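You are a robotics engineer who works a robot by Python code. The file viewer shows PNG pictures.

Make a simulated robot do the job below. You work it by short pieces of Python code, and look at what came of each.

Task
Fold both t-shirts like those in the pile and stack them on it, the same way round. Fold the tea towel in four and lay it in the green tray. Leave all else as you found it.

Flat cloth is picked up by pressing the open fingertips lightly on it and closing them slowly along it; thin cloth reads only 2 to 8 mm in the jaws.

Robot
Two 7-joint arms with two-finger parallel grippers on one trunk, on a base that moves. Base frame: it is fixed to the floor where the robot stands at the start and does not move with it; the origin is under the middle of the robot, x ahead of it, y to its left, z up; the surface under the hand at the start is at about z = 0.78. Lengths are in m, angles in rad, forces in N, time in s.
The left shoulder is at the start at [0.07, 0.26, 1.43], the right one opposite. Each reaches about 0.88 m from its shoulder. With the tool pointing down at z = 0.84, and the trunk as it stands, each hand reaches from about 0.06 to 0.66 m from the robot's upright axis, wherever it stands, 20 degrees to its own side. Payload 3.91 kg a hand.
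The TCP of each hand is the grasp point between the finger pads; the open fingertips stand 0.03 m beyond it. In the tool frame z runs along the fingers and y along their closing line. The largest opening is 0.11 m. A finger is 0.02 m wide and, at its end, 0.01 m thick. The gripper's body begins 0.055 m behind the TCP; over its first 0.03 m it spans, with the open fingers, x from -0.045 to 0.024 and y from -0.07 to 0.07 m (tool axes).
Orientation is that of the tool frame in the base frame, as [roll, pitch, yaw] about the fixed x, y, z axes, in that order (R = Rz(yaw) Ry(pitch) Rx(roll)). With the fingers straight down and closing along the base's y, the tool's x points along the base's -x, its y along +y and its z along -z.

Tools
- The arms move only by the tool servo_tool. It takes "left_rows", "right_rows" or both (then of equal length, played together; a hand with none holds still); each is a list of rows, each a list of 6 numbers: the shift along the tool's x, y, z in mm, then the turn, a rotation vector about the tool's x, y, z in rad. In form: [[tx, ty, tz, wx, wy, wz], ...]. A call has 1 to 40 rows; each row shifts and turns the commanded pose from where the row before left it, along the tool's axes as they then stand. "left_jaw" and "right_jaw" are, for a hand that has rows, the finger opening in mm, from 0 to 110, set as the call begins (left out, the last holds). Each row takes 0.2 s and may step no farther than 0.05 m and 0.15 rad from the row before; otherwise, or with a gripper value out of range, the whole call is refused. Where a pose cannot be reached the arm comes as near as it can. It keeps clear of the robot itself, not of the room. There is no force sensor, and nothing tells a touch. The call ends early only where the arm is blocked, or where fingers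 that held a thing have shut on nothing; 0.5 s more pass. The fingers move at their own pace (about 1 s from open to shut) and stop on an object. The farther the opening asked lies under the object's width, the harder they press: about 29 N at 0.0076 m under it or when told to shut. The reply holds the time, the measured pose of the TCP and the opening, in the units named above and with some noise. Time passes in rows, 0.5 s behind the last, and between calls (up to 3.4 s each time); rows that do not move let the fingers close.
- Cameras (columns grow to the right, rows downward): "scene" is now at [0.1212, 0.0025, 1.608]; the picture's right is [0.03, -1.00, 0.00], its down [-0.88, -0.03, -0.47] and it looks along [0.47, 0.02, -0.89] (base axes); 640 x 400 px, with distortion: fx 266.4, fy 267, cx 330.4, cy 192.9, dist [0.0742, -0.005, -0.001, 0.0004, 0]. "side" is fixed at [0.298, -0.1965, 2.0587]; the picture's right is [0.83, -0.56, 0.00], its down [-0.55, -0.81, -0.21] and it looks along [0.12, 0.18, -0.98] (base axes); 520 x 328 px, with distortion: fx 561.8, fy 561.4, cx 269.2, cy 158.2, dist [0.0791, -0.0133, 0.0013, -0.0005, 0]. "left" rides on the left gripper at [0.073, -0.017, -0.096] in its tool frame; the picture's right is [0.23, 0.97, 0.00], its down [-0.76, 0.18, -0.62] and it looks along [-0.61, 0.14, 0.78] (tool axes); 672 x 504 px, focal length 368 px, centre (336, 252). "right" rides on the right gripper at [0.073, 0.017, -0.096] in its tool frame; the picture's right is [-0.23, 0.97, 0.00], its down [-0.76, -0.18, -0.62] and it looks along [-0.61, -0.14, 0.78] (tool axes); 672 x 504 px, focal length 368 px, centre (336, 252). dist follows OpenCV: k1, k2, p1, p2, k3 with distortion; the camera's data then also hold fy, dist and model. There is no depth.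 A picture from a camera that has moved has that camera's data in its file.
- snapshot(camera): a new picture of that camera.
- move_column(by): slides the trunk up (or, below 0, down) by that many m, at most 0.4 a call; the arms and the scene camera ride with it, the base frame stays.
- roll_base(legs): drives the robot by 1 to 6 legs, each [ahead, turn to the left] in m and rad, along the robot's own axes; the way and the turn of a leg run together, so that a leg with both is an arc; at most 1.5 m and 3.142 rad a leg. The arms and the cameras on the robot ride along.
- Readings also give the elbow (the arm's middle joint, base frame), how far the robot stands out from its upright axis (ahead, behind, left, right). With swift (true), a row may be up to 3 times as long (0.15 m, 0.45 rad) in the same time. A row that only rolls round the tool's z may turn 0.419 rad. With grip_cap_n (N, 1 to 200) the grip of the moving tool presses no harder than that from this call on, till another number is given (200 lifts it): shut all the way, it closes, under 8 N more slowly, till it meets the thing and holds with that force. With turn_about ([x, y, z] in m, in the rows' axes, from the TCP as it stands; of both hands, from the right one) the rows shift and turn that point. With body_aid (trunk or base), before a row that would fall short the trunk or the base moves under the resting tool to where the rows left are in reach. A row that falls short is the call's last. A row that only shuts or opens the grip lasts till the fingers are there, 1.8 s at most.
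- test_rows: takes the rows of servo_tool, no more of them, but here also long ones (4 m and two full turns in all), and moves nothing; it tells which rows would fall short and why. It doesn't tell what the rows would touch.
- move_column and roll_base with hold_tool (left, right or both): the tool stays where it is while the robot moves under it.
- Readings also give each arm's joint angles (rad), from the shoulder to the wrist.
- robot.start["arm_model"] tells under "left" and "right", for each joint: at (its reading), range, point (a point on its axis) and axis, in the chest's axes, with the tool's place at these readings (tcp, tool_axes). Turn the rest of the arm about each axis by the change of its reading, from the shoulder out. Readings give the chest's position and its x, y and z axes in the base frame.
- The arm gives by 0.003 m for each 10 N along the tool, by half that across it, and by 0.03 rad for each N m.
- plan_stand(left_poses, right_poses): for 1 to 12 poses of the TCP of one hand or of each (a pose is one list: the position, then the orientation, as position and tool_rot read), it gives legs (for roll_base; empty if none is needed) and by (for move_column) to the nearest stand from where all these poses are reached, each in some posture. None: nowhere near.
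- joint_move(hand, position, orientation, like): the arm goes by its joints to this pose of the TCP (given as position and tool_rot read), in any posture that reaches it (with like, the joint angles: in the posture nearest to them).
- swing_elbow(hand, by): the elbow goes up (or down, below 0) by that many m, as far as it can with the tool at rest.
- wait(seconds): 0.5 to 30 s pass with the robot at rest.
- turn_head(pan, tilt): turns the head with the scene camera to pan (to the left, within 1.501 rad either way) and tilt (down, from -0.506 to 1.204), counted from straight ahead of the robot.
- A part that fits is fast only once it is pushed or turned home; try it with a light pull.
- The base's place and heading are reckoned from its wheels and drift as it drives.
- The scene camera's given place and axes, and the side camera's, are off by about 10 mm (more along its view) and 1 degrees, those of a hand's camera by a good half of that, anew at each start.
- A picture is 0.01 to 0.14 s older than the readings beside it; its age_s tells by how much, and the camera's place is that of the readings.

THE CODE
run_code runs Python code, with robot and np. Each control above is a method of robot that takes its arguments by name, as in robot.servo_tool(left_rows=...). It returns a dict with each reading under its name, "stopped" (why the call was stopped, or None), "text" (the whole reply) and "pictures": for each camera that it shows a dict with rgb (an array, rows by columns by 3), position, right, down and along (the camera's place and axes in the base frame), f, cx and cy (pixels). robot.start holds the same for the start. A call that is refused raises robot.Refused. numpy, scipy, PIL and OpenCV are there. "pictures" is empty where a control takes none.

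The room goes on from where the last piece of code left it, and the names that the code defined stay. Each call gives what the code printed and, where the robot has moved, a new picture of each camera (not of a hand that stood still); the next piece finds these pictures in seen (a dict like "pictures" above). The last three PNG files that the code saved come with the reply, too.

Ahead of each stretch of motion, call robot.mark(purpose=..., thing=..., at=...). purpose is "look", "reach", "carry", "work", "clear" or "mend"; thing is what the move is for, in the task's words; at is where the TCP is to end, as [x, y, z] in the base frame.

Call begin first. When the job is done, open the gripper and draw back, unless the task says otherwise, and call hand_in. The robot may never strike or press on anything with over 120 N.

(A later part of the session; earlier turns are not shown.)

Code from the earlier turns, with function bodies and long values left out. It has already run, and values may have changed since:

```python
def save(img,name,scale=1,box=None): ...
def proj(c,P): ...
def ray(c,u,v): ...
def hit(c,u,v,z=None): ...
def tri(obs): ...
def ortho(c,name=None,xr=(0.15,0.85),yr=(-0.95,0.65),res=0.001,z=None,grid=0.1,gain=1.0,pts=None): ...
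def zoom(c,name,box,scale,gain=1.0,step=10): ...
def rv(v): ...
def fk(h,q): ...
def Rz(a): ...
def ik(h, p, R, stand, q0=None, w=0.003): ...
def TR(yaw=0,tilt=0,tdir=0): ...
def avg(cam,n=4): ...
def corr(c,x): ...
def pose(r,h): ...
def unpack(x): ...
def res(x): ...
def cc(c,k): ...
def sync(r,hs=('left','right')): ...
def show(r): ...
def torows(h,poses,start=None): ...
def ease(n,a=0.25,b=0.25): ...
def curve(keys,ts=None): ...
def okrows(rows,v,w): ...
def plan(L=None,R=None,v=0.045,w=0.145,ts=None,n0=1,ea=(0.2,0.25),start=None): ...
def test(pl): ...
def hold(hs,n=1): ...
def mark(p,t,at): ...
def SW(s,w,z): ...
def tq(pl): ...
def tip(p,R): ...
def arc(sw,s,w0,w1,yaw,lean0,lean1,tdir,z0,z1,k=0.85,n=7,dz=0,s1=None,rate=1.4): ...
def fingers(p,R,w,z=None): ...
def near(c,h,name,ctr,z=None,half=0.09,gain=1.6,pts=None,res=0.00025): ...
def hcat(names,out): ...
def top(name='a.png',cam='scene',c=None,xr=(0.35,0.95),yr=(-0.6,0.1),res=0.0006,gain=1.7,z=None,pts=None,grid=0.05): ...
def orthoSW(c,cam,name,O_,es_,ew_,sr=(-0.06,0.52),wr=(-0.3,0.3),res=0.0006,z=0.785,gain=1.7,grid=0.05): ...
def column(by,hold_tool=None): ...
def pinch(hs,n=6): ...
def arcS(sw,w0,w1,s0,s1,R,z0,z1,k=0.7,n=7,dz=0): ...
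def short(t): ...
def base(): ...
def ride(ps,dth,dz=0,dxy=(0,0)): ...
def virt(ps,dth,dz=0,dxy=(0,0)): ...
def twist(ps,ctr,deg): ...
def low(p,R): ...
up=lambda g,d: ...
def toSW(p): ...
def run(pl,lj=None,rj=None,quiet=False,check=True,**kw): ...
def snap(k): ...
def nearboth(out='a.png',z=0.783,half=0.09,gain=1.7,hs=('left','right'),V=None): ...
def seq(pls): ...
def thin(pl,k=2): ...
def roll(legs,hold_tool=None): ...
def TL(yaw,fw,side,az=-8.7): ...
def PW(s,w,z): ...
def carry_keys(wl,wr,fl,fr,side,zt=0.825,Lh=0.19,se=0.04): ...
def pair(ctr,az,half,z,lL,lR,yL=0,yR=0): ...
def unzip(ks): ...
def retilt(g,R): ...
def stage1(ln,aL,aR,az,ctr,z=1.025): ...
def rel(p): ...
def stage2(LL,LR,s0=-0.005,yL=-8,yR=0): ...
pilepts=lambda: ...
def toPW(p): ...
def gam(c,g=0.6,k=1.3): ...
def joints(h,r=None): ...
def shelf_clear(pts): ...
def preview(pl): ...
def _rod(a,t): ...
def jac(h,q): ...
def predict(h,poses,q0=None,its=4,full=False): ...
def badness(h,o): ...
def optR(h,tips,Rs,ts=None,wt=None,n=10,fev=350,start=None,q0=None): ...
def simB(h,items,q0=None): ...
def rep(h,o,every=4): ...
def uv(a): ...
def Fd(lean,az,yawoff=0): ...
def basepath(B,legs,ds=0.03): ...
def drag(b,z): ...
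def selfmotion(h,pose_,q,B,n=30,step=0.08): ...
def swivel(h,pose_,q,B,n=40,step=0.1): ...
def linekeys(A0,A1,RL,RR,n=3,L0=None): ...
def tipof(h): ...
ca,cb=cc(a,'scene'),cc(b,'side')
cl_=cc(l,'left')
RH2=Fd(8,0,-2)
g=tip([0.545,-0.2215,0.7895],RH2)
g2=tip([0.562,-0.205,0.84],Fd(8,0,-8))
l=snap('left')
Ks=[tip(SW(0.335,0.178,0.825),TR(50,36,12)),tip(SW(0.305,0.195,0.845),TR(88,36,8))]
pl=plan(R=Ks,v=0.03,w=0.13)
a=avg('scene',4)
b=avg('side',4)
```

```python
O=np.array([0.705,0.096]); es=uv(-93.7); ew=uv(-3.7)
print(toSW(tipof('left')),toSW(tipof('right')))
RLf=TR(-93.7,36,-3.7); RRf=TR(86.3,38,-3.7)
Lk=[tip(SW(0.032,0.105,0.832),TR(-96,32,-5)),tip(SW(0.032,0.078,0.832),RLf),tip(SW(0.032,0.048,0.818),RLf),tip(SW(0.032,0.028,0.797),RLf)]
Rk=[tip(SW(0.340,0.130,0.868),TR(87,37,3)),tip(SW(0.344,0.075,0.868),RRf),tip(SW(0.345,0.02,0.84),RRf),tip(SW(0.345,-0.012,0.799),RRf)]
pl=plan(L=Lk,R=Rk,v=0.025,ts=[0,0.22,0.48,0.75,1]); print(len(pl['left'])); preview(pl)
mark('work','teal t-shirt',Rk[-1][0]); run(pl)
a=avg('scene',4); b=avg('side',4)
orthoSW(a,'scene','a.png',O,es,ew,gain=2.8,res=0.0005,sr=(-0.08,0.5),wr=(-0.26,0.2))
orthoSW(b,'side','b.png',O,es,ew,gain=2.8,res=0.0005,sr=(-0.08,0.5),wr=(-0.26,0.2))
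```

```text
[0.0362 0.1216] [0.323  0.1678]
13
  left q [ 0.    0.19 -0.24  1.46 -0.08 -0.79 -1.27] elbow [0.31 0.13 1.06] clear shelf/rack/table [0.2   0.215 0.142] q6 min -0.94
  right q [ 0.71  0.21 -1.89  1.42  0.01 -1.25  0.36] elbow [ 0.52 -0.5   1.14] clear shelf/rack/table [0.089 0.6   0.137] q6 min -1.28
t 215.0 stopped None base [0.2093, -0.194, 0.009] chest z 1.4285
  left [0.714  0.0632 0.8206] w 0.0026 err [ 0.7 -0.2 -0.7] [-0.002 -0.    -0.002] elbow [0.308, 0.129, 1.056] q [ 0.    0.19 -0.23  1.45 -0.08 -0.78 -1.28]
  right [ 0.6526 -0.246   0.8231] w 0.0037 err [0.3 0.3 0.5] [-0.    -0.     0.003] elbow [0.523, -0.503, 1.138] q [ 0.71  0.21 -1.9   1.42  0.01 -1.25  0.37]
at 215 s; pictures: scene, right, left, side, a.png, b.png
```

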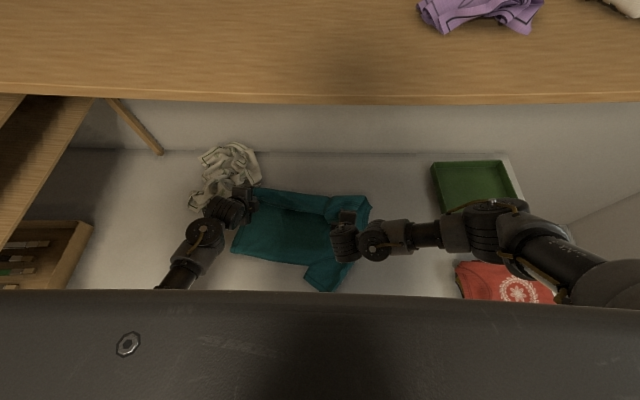

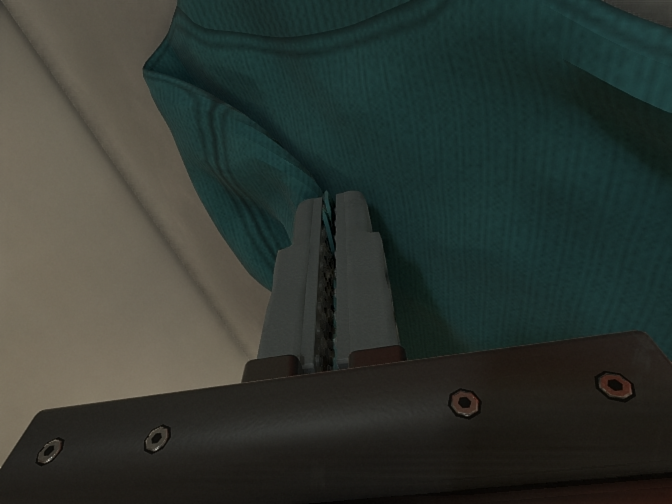

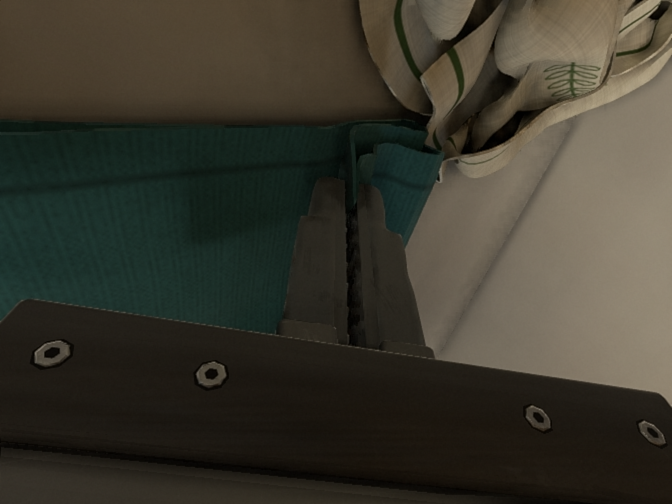

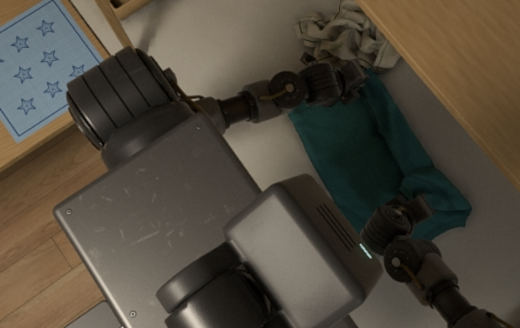

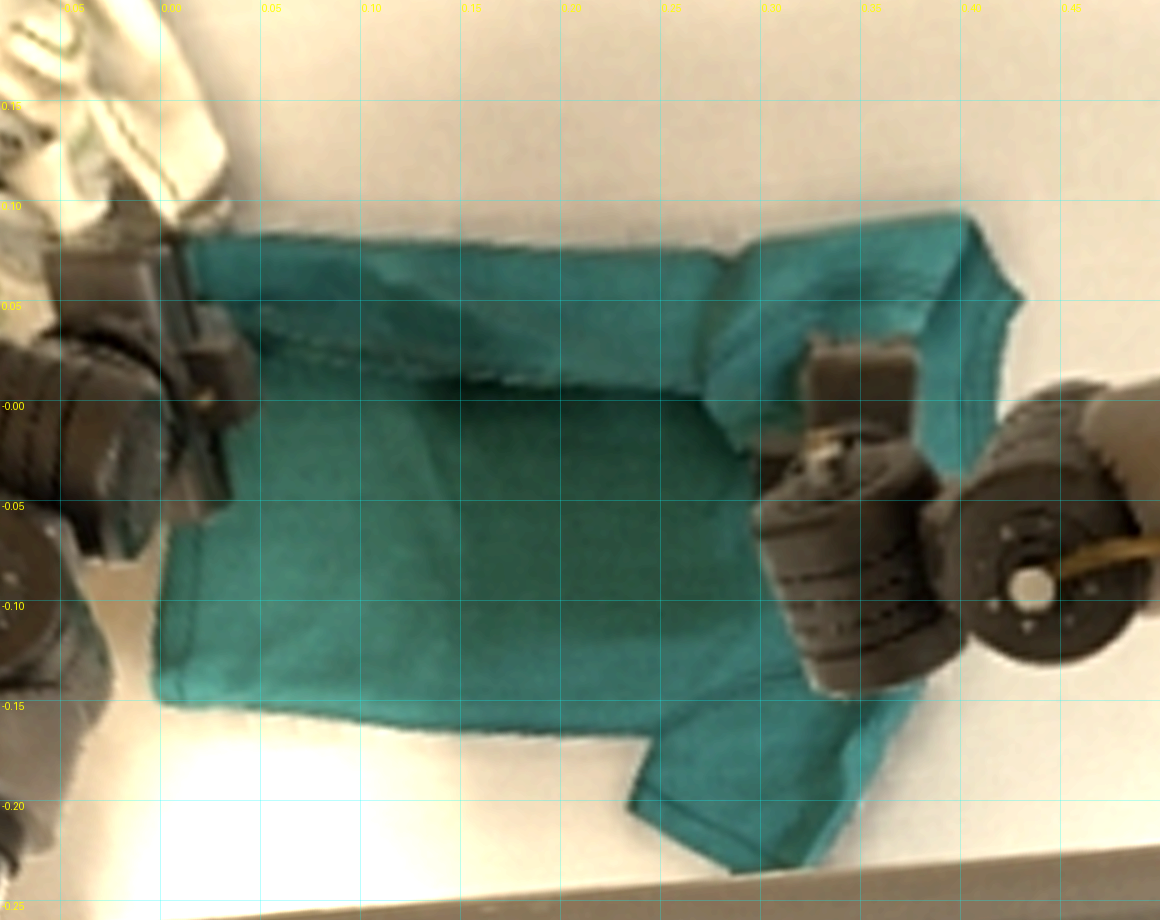

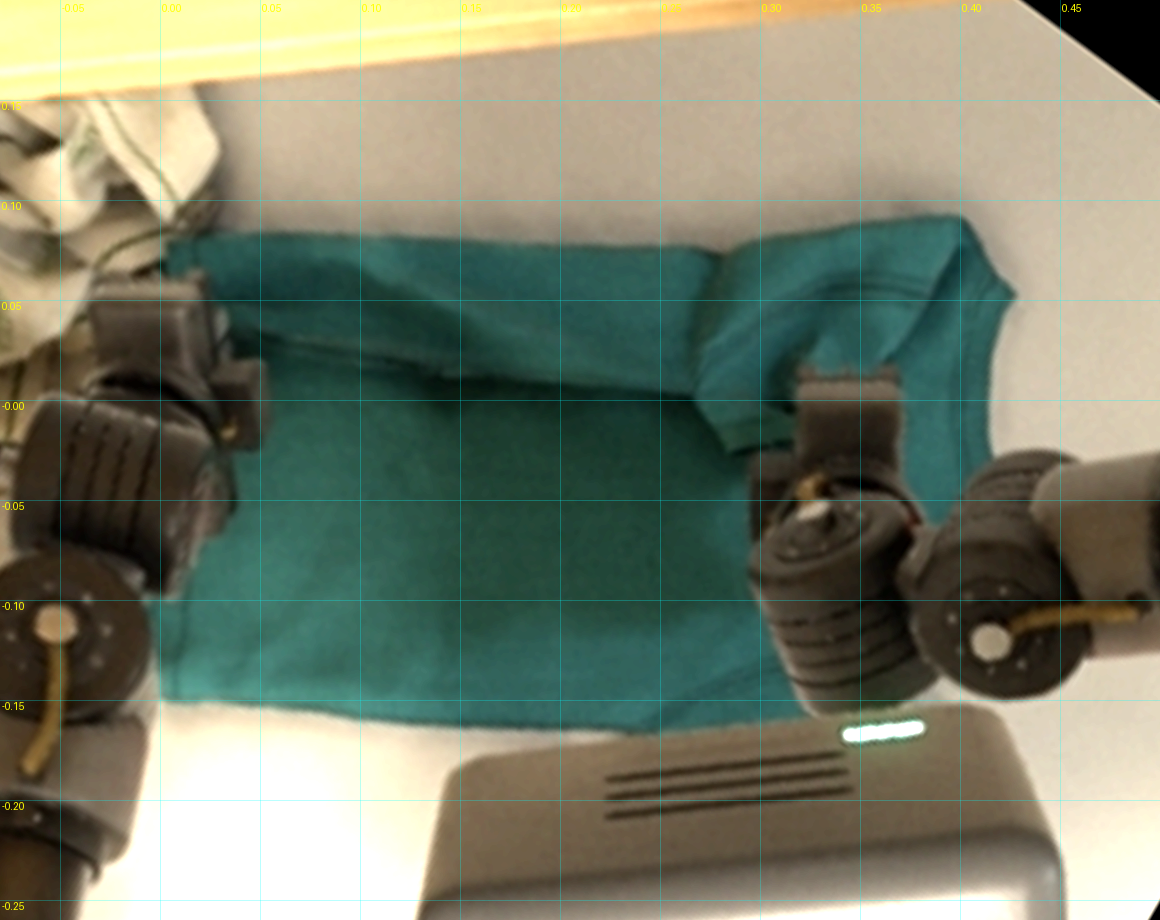

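```python
RLn=TR(-93.7,8,-3.7); RRn=TR(86.3,8,30)
Lk=[tip(SW(0.032,-0.010,0.800),RLf),tip(SW(0.028,-0.06,0.835),TR(-93.7,26,-3.7)),tip(SW(0.022,-0.136,0.83),RLn)]
Rk=[tip(SW(0.338,-0.055,0.802),RRf),tip(SW(0.325,-0.12,0.84),TR(86.3,26,5)),tip(SW(0.298,-0.222,0.83),RRn)]
pl=seq([hold(['left','right'],3),plan(L=Lk,R=Rk,v=0.035,ts=[0,0.3,0.62,1])]); print(len(pl['left'])); preview(pl); print(short(tq(pl)))
```

```text
13
  left q [-0.17 -0.07  0.28  1.84 -0.73 -1.52 -1.2 ] elbow [0.24 0.05 1.05] clear shelf/rack/table [0.215 0.208 0.14 ] q6 min -1.52
  right q [ 0.01  0.13 -1.01  1.78 -0.38 -1.55 -0.1 ] elbow [ 0.3  -0.48  1.05] clear shelf/rack/table [0.129 0.558 0.137] q6 min -1.55
every row is in reach
at 215 s; pictures: scene, side
```

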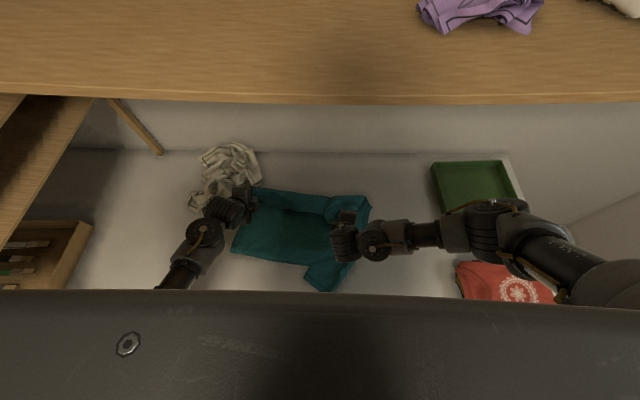

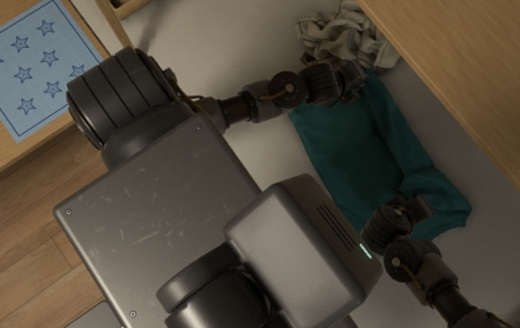

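```python
Lk=[tip(SW(0.032,0.022,0.799),TR(-93.7,20,-3.7)),tip(SW(0.032,-0.018,0.800),TR(-93.7,14,-3.7)),tip(SW(0.028,-0.07,0.83),TR(-93.7,12,-3.7)),tip(SW(0.022,-0.136,0.83),RLn)]
Rk=[tip(SW(0.345,-0.018,0.802),TR(86.3,24,-3.7)),tip(SW(0.335,-0.062,0.803),TR(86.3,18,-3.7)),tip(SW(0.322,-0.13,0.838),TR(86.3,14,5)),tip(SW(0.298,-0.222,0.83),RRn)]
pl=plan(L=Lk,R=Rk,v=0.04,ts=[0,0.25,0.5,0.72,1],n0=14); print(len(pl['left'])); preview(pl)
mark('reach','teal t-shirt',Rk[-1][0]); run(pl,lj=34,rj=34,grip_cap_n=200)
a=avg('scene',4); b=avg('side',4)
orthoSW(a,'scene','a.png',O,es,ew,gain=2.8,res=0.0005,sr=(-0.08,0.5),wr=(-0.26,0.2))
nearboth('b.png',gain=2.8,half=0.07)
```

```text
14
  left q [-0.18 -0.07  0.25  1.85 -0.59 -1.52 -1.32] elbow [0.24 0.05 1.05] clear shelf/rack/table [0.21  0.216 0.143] q6 min -1.52
  right q [ 0.02  0.08 -0.9   1.74 -0.87 -1.55  0.28] elbow [ 0.31 -0.46  1.05] clear shelf/rack/table [0.132 0.558 0.14 ] q6 min -1.56
t 218.2 stopped None base [0.2093, -0.194, 0.009] chest z 1.4285
  left [0.5637 0.0831 0.8596] w 0.0345 err [ 0.   0.  -0.1] [-0.    -0.004 -0.003] elbow [0.239, 0.048, 1.051] q [-0.18 -0.06  0.26  1.85 -0.62 -1.52 -1.29]
  right [ 0.4601 -0.189   0.8596] w 0.0338 err [-0.5  0.1 -0.1] [-0.     0.001  0.001] elbow [0.308, -0.465, 1.05] q [ 0.02  0.09 -0.91  1.75 -0.81 -1.55  0.23]
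at 218 s; pictures: scene, right, left, side, a.png, b.png
```

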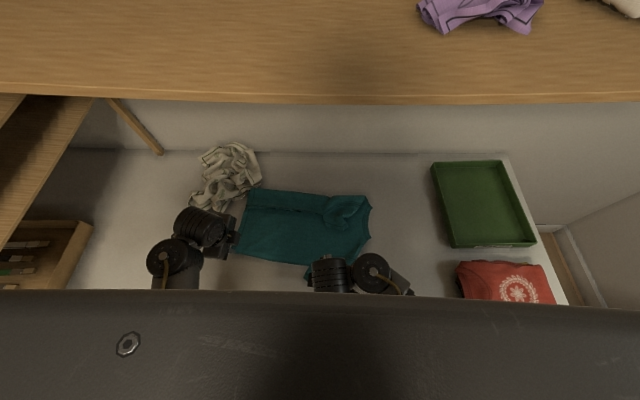

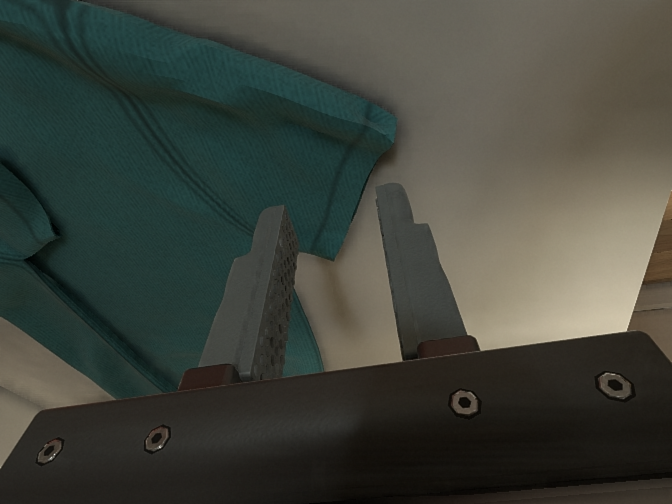

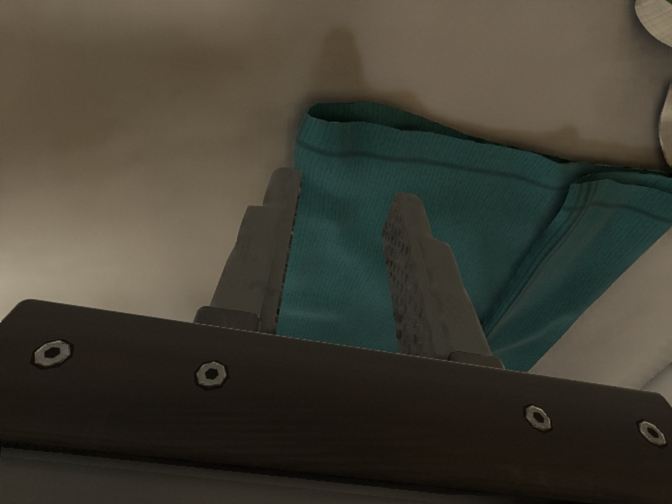

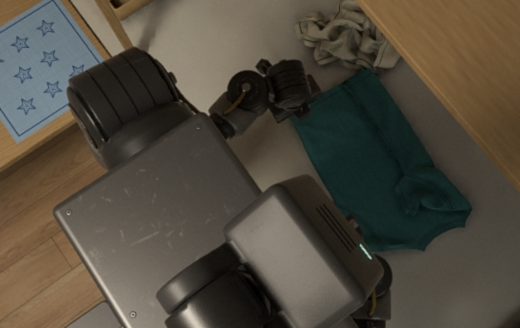

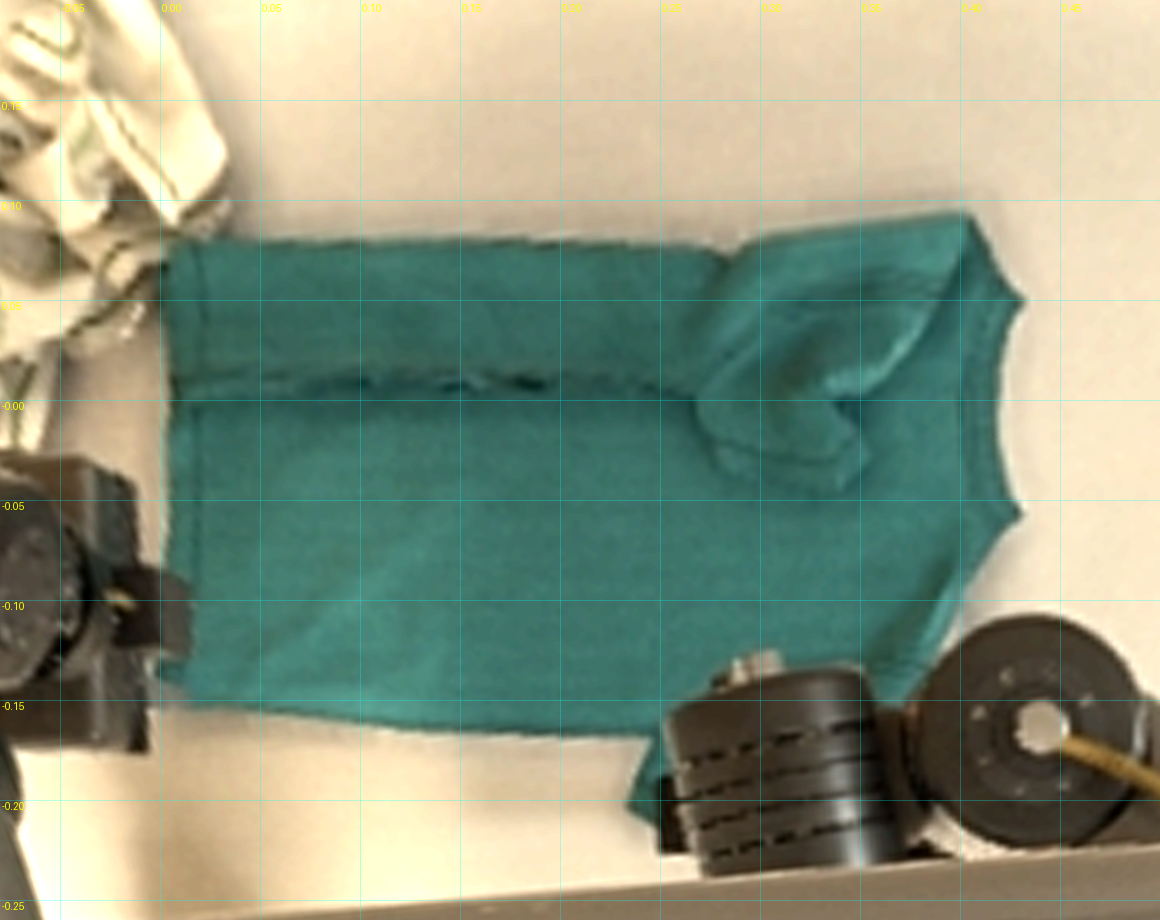

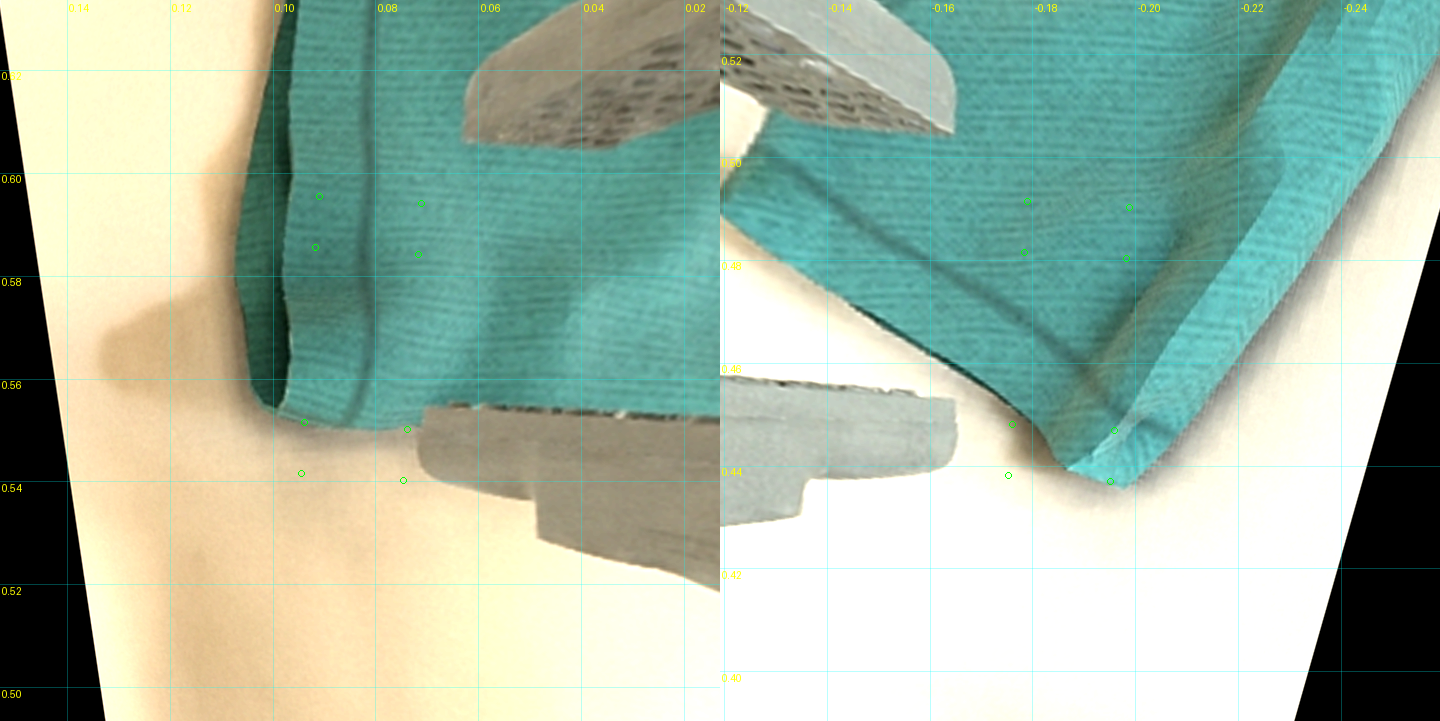

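```python
r_=avg('right',4)
zoom(gam(r_,0.7,1.8),'a.png',(0,100,200,330),5,step=20)
orthoSW(avg('side',8),'side','t1.png',O,es,ew,gain=3.2,res=0.0003,sr=(0.22,0.45),wr=(-0.1,0.12),z=0.795,grid=0.02)
orthoSW(avg('scene',8),'scene','t2.png',O,es,ew,gain=3.2,res=0.0003,sr=(0.22,0.45),wr=(-0.1,0.12),z=0.795,grid=0.02)
hcat(['t1.png','t2.png'],'b.png')
cr_=cc(r_,'right')
for z in(0.785,0.795,0.805,0.815): print(z,[toSW(hit(cr_,u,v,z)) for u,v in((58,238),(50,220),(2,163),(28,258))])
```

```text
0.785 [array([ 0.2717, -0.0271]), array([ 0.2859, -0.0338]), array([ 0.3255, -0.0379]), array([0.2584, 0.0112])]
0.795 [array([ 0.2787, -0.0415]), array([ 0.2919, -0.0477]), array([ 0.3291, -0.0516]), array([ 0.2662, -0.0056])]
0.805 [array([ 0.2857, -0.0558]), array([ 0.298 , -0.0616]), array([ 0.3327, -0.0652]), array([ 0.274 , -0.0223])]
0.815 [array([ 0.2927, -0.0701]), array([ 0.3041, -0.0756]), array([ 0.3363, -0.0789]), array([ 0.2818, -0.0391])]
at 218 s; pictures: a.png, b.png
```

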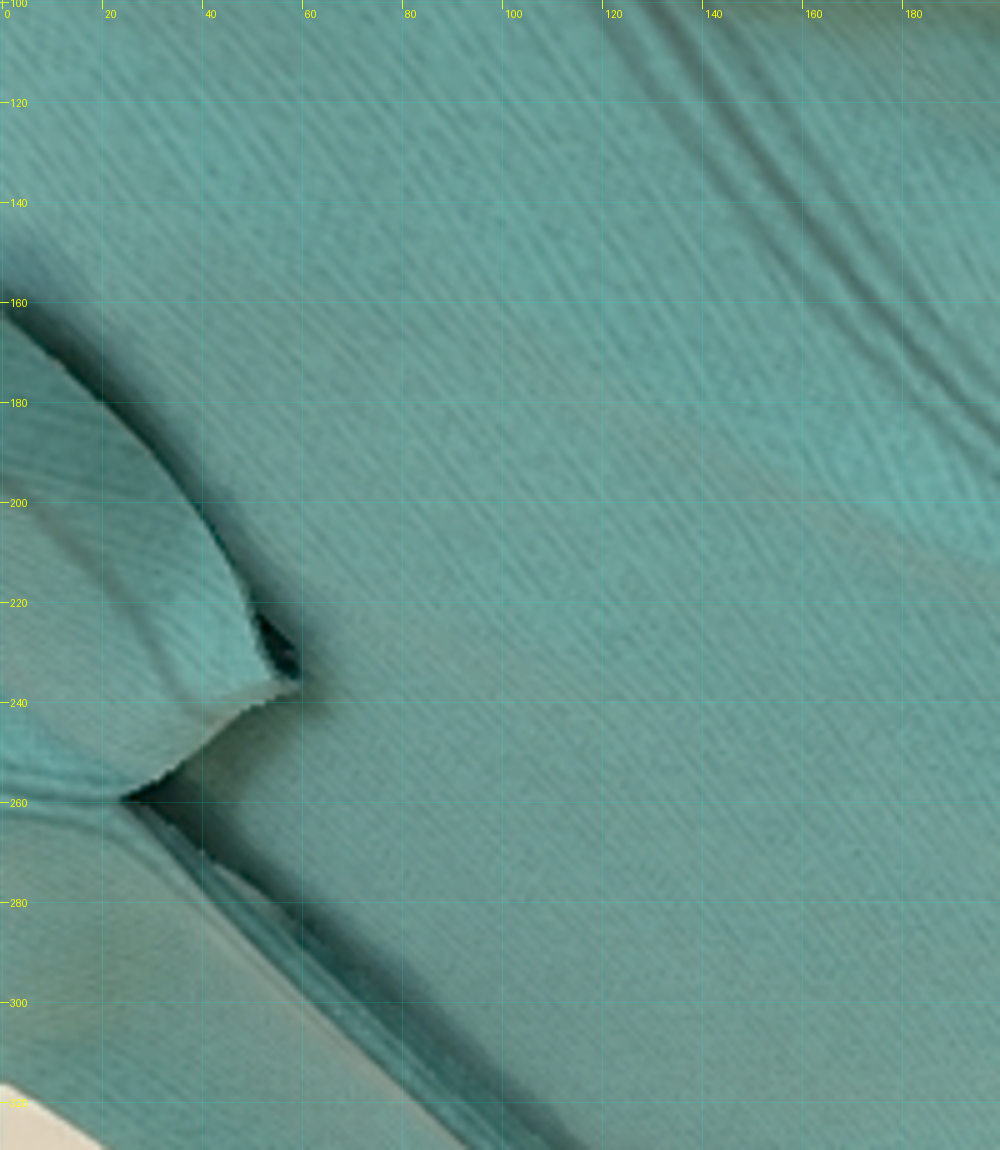

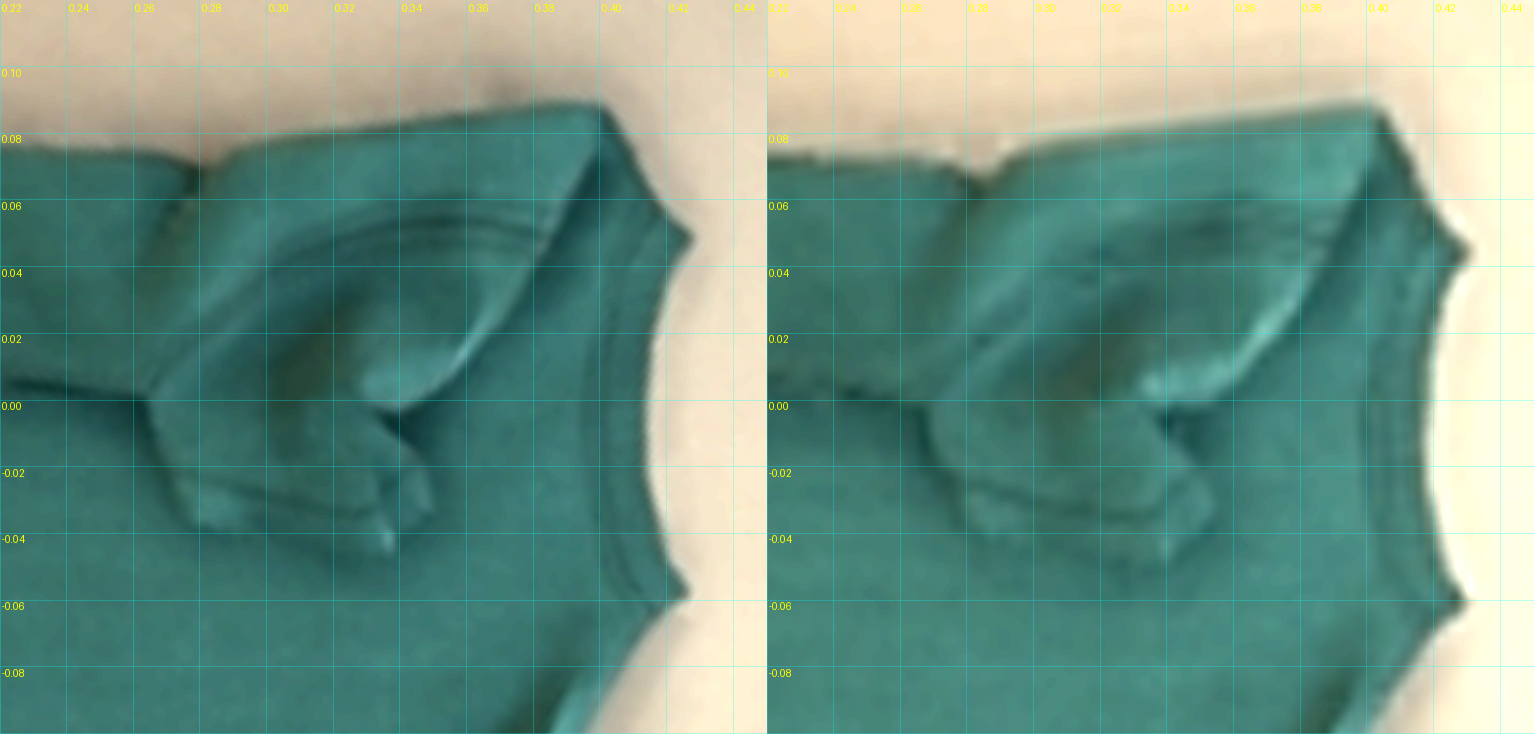

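```python
RS=TR(80,8,20)
g=tip(SW(0.336,-0.034,0.7895),RS)
pl=plan(R=[tip(SW(0.33,-0.055,0.828),RS),g],v=0.04,ts=[0,0.68,1]); print(len(pl['right'])); preview(pl)
mark('reach','teal t-shirt',g[0]); run(pl,quiet=True)
pinch(['right'],5)
RS2=TR(100,12,20)
g=tip(SW(0.300,-0.066,0.800),RS2)
pl=plan(R=[tip(SW(0.322,-0.048,0.808),TR(88,10,20)),g],v=0.02); preview(pl)
mark('work','teal t-shirt',g[0]); run(pl)
orthoSW(avg('scene',4),'scene','a.png',O,es,ew,gain=2.8,res=0.0005,sr=(-0.08,0.5),wr=(-0.26,0.2))
zoom(gam(snap('right'),0.7,1.8),'b.png',(0,0,672,380),2,step=0)
```

```text
11
  right q [ 0.31  0.06 -0.7   1.28 -0.72 -1.28  0.01] elbow [ 0.42 -0.46  1.07] clear shelf/rack/table [0.203 0.561 0.172] q6 min -1.55
slow [0.0032]
t 224.4 stopped None base [0.2093, -0.194, 0.009] chest z 1.4285
  left [0.5641 0.0829 0.8595] w 0.0345 err [ 0.4 -0.2 -0.2] [-0.    -0.004 -0.003] elbow [0.239, 0.048, 1.051] q [-0.18 -0.06  0.26  1.85 -0.62 -1.52 -1.29]
  right [ 0.6462 -0.2387  0.819 ] w 0.0027 err [ 0.7 -0.2 -0.2] [ 0.002  0.    -0.001] elbow [0.423, -0.457, 1.076] q [ 0.32  0.06 -0.71  1.27 -0.74 -1.27  0.04]
  right q [ 0.35  0.09 -0.95  1.37 -0.74 -1.25 -0.06] elbow [ 0.43 -0.46  1.08] clear shelf/rack/table [0.209 0.578 0.18 ] q6 min -1.31
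t 225.6 stopped None base [0.2093, -0.194, 0.009] chest z 1.4285
  left [0.5641 0.083  0.8595] w 0.0345 err [ 0.4 -0.1 -0.2] [-0.    -0.004 -0.003] elbow [0.239, 0.048, 1.051] q [-0.18 -0.06  0.26  1.85 -0.62 -1.52 -1.29]
  right [ 0.6146 -0.2009  0.8289] w 0.0027 err [ 0.7  0.3 -0.4] [-0.003 -0.002 -0.006] elbow [0.43, -0.463, 1.079] q [ 0.35  0.09 -0.95  1.37 -0.73 -1.25 -0.06]
at 226 s; pictures: scene, right, side, a.png, b.png
```

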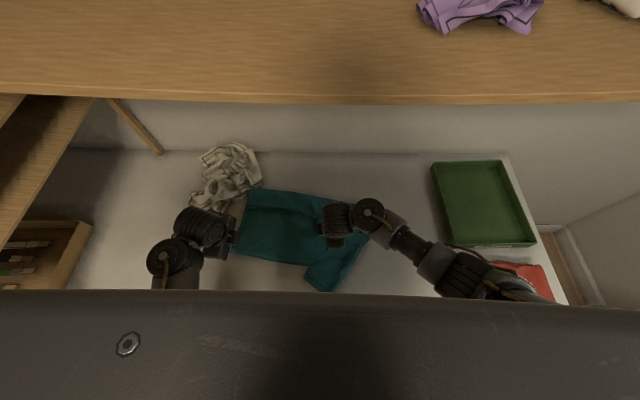

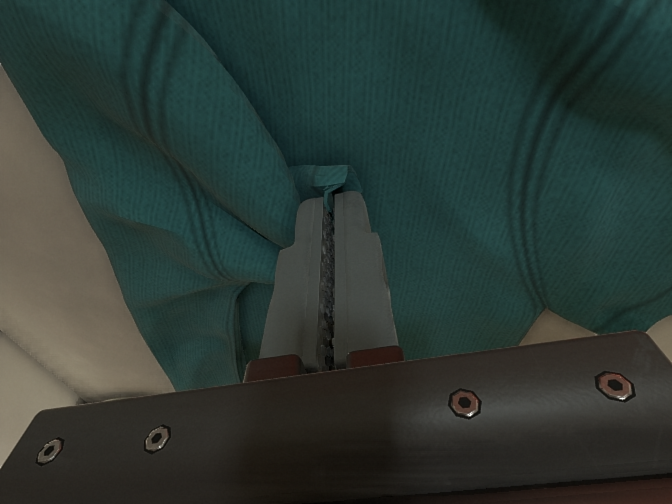

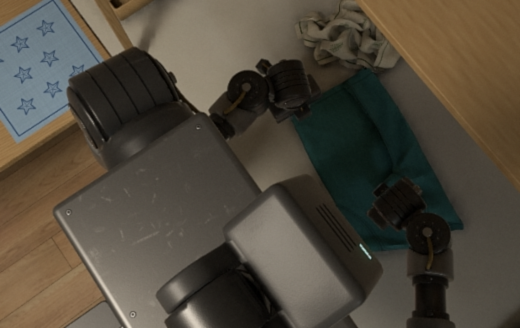

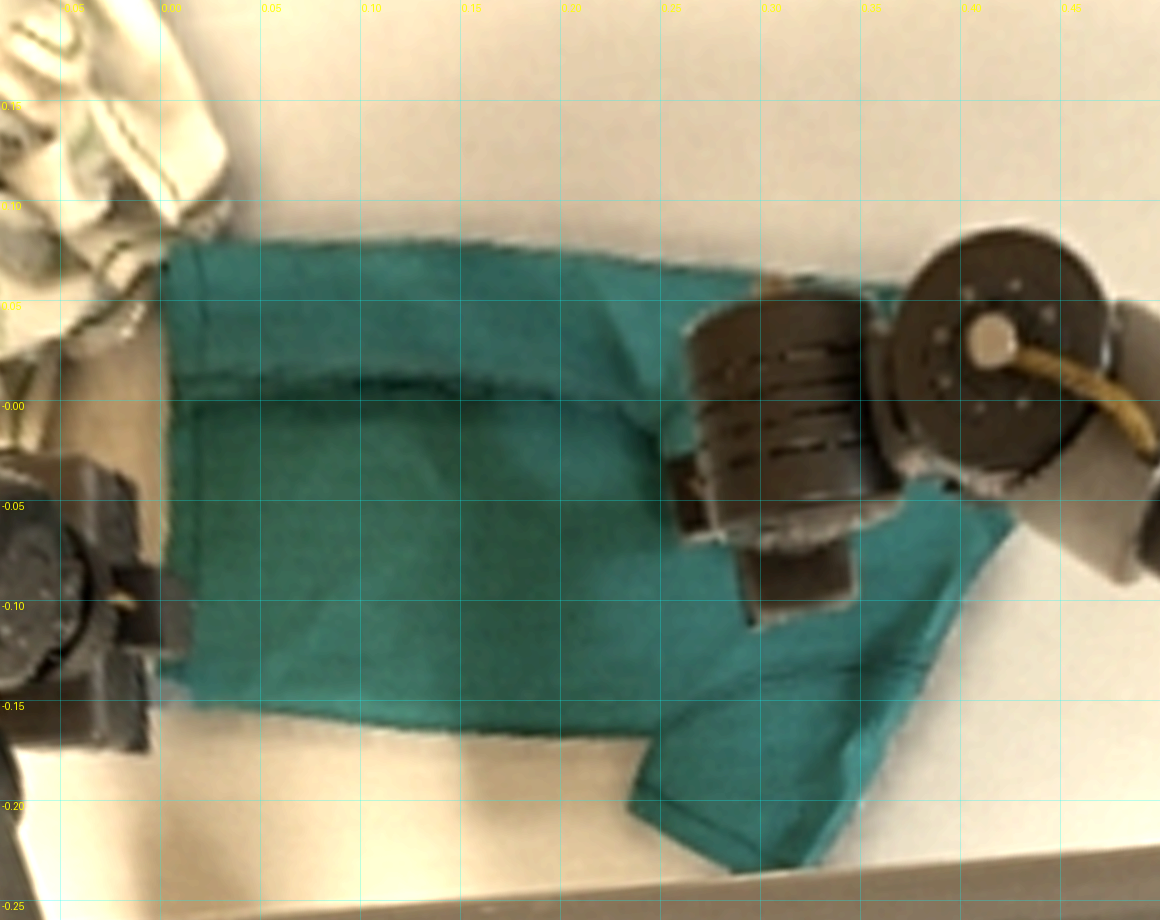

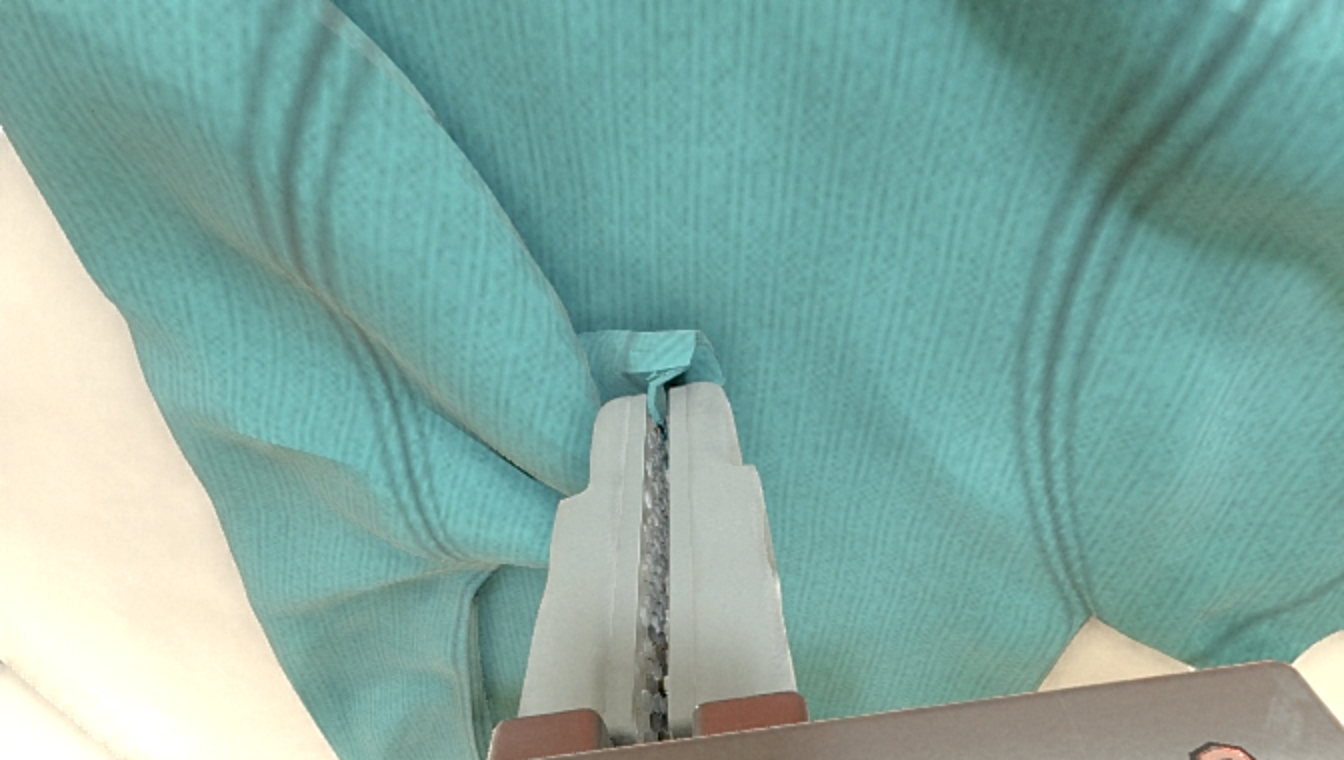

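```python
Ks=[tip(SW(0.302,-0.035,0.85),TR(95,14,10)),tip(SW(0.305,0.01,0.882),TR(90,18,5)),tip(SW(0.305,0.055,0.892),TR(86,20,0))]
pl=plan(R=Ks,v=0.03); print(len(pl['right'])); preview(pl)
mark('mend','teal t-shirt',Ks[-1][0]); run(pl)
orthoSW(avg('scene',4),'scene','a.png',O,es,ew,gain=2.8,res=0.0005,sr=(-0.08,0.5),wr=(-0.26,0.2))
zoom(gam(snap('right'),0.7,1.8),'b.png',(0,0,672,380),2,step=0)
zoom(gam(snap('left'),0.7,1.8),'c.png',(336,100,672,380),3,step=0)
```

```text
7
  right q [ 0.49  0.02 -0.76  1.37 -0.77 -1.42  0.02] elbow [ 0.48 -0.44  1.1 ] clear shelf/rack/table [0.141 0.577 0.19 ] q6 min -1.46
t 227.5 stopped None base [0.2093, -0.194, 0.009] chest z 1.4285
  left [0.5641 0.083  0.8595] w 0.0345 err [ 0.4 -0.1 -0.2] [-0.    -0.004 -0.003] elbow [0.239, 0.048, 1.051] q [-0.18 -0.06  0.26  1.85 -0.62 -1.52 -1.29]
  right [ 0.7309 -0.2113  0.9202] w 0.0027 err [1.  0.6 0. ] [ 0.     0.001 -0.003] elbow [0.479, -0.44, 1.104] q [ 0.48  0.02 -0.76  1.37 -0.75 -1.42  0.01]
at 228 s; pictures: scene, right, side, a.png, b.png, c.png
```

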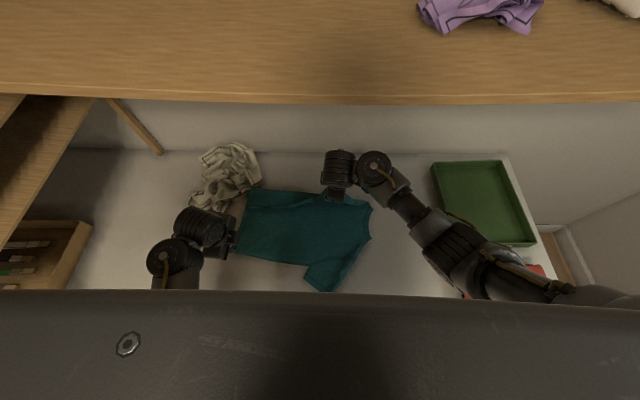

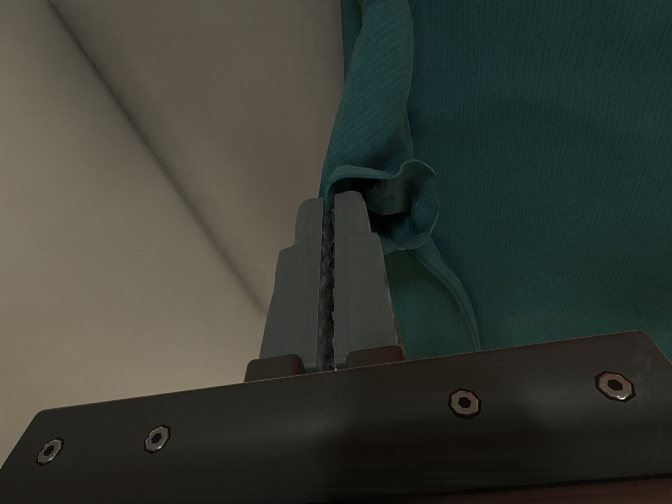

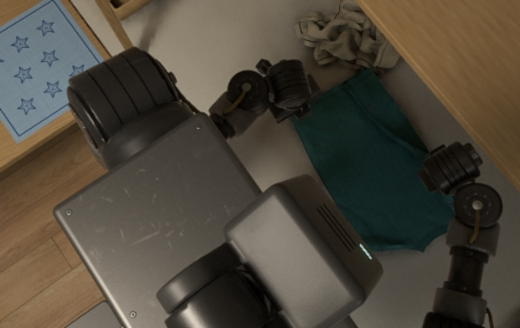

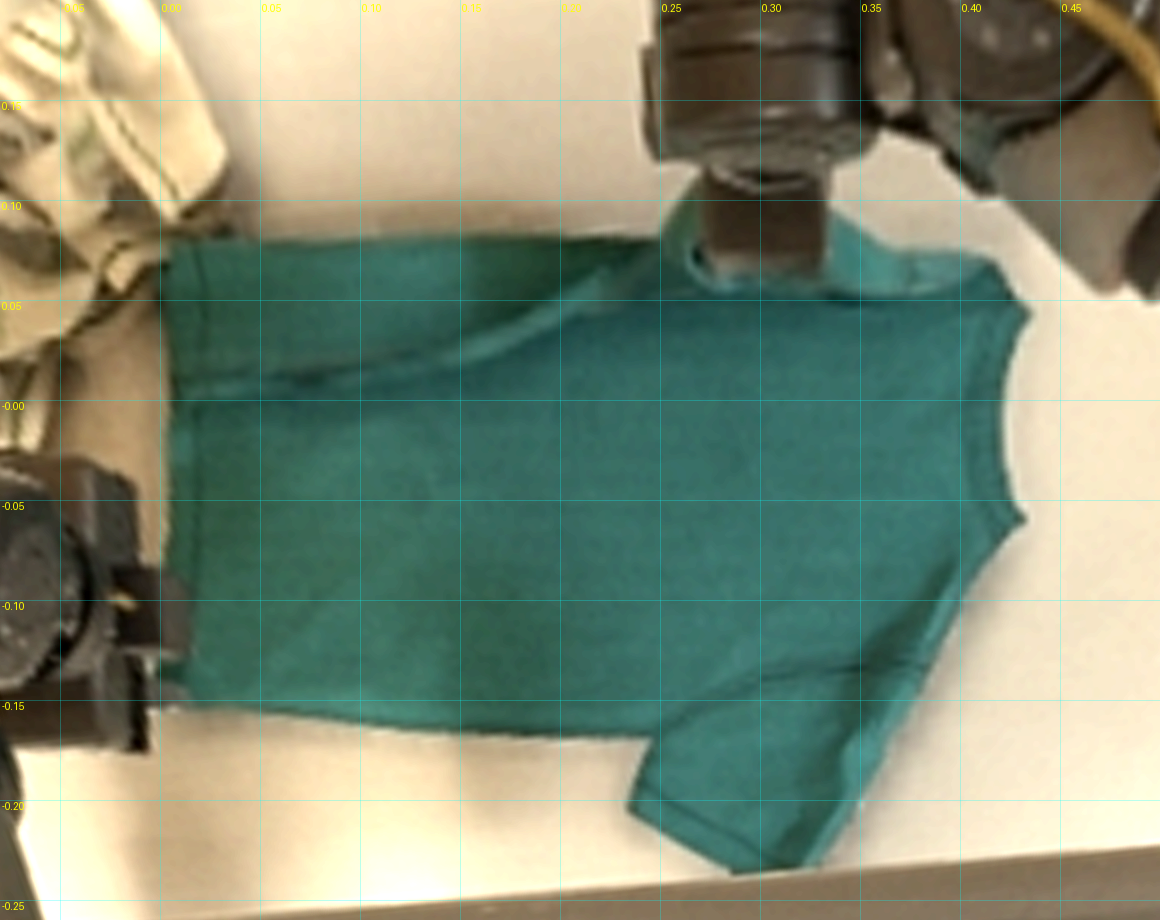

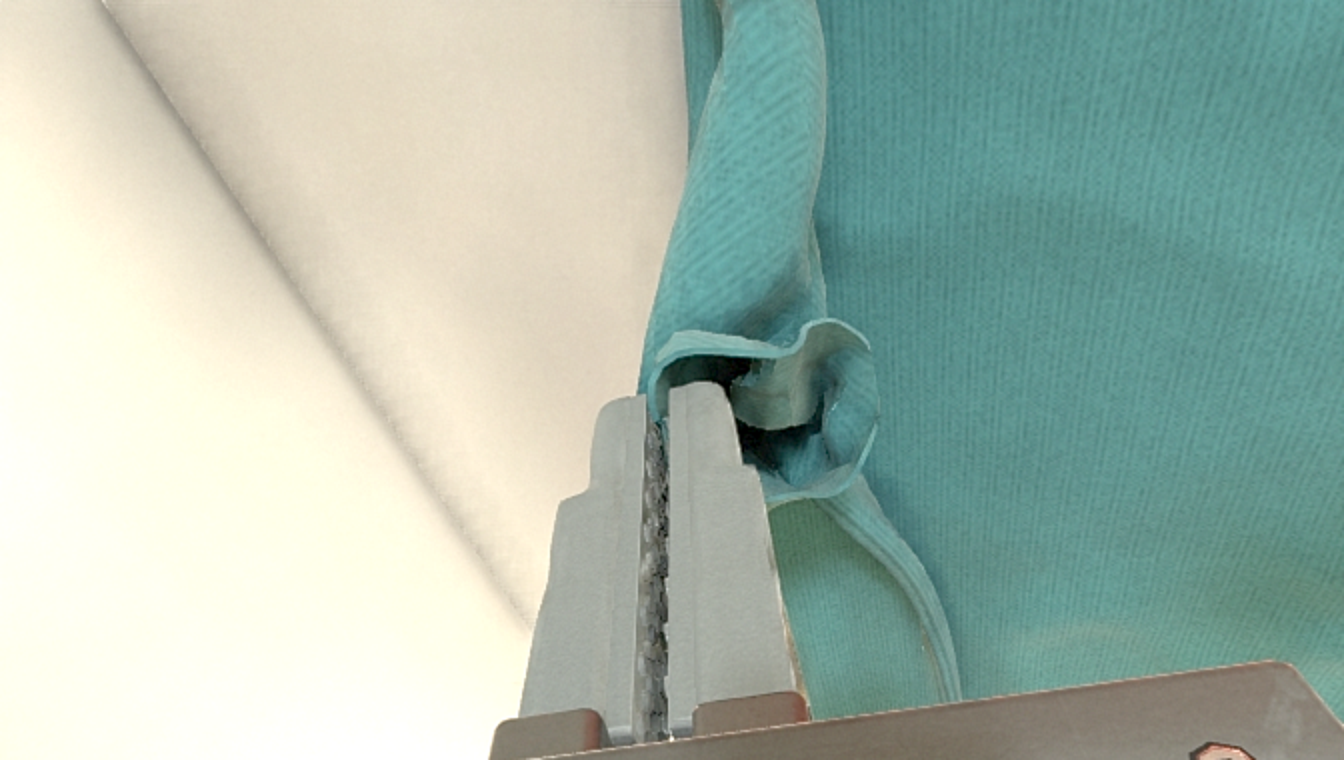

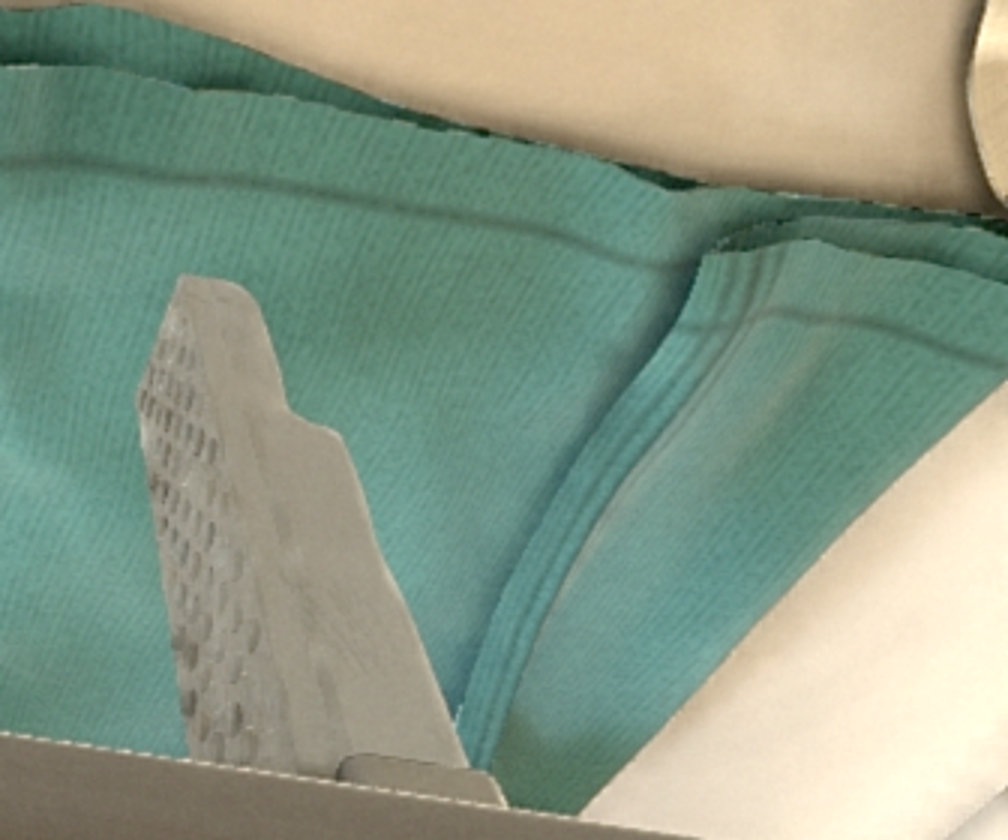

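```python
Ks=[tip(SW(0.310,0.050,0.868),TR(86,26,0)),tip(SW(0.314,0.012,0.838),TR(86,32,0)),tip(SW(0.315,-0.016,0.803),TR(86,34,-3))]
pl=plan(R=Ks,v=0.025); print(len(pl['right'])); preview(pl)
mark('mend','teal t-shirt',Ks[-1][0]); run(pl)
orthoSW(avg('scene',4),'scene','a.png',O,es,ew,gain=2.8,res=0.0005,sr=(-0.08,0.5),wr=(-0.26,0.2))
zoom(gam(snap('right'),0.7,1.8),'b.png',(0,0,672,380),2,step=0)
```

```text
8
  right q [ 0.63  0.17 -1.7   1.39 -0.06 -1.25  0.25] elbow [ 0.5  -0.49  1.12] clear shelf/rack/table [0.146 0.572 0.15 ] q6 min -1.39
t 230.1 stopped None base [0.2093, -0.194, 0.009] chest z 1.4285
  left [0.5641 0.0829 0.8595] w 0.0345 err [ 0.4 -0.2 -0.2] [-0.    -0.004 -0.003] elbow [0.239, 0.048, 1.051] q [-0.18 -0.06  0.26  1.85 -0.62 -1.52 -1.29]
  right [ 0.6519 -0.2162  0.8273] w 0.0027 err [-0.1  0.2 -0.6] [0.    0.004 0.004] elbow [0.502, -0.488, 1.12] q [ 0.63  0.17 -1.69  1.39 -0.06 -1.24  0.24]
at 230 s; pictures: scene, right, side, a.png, b.png
```

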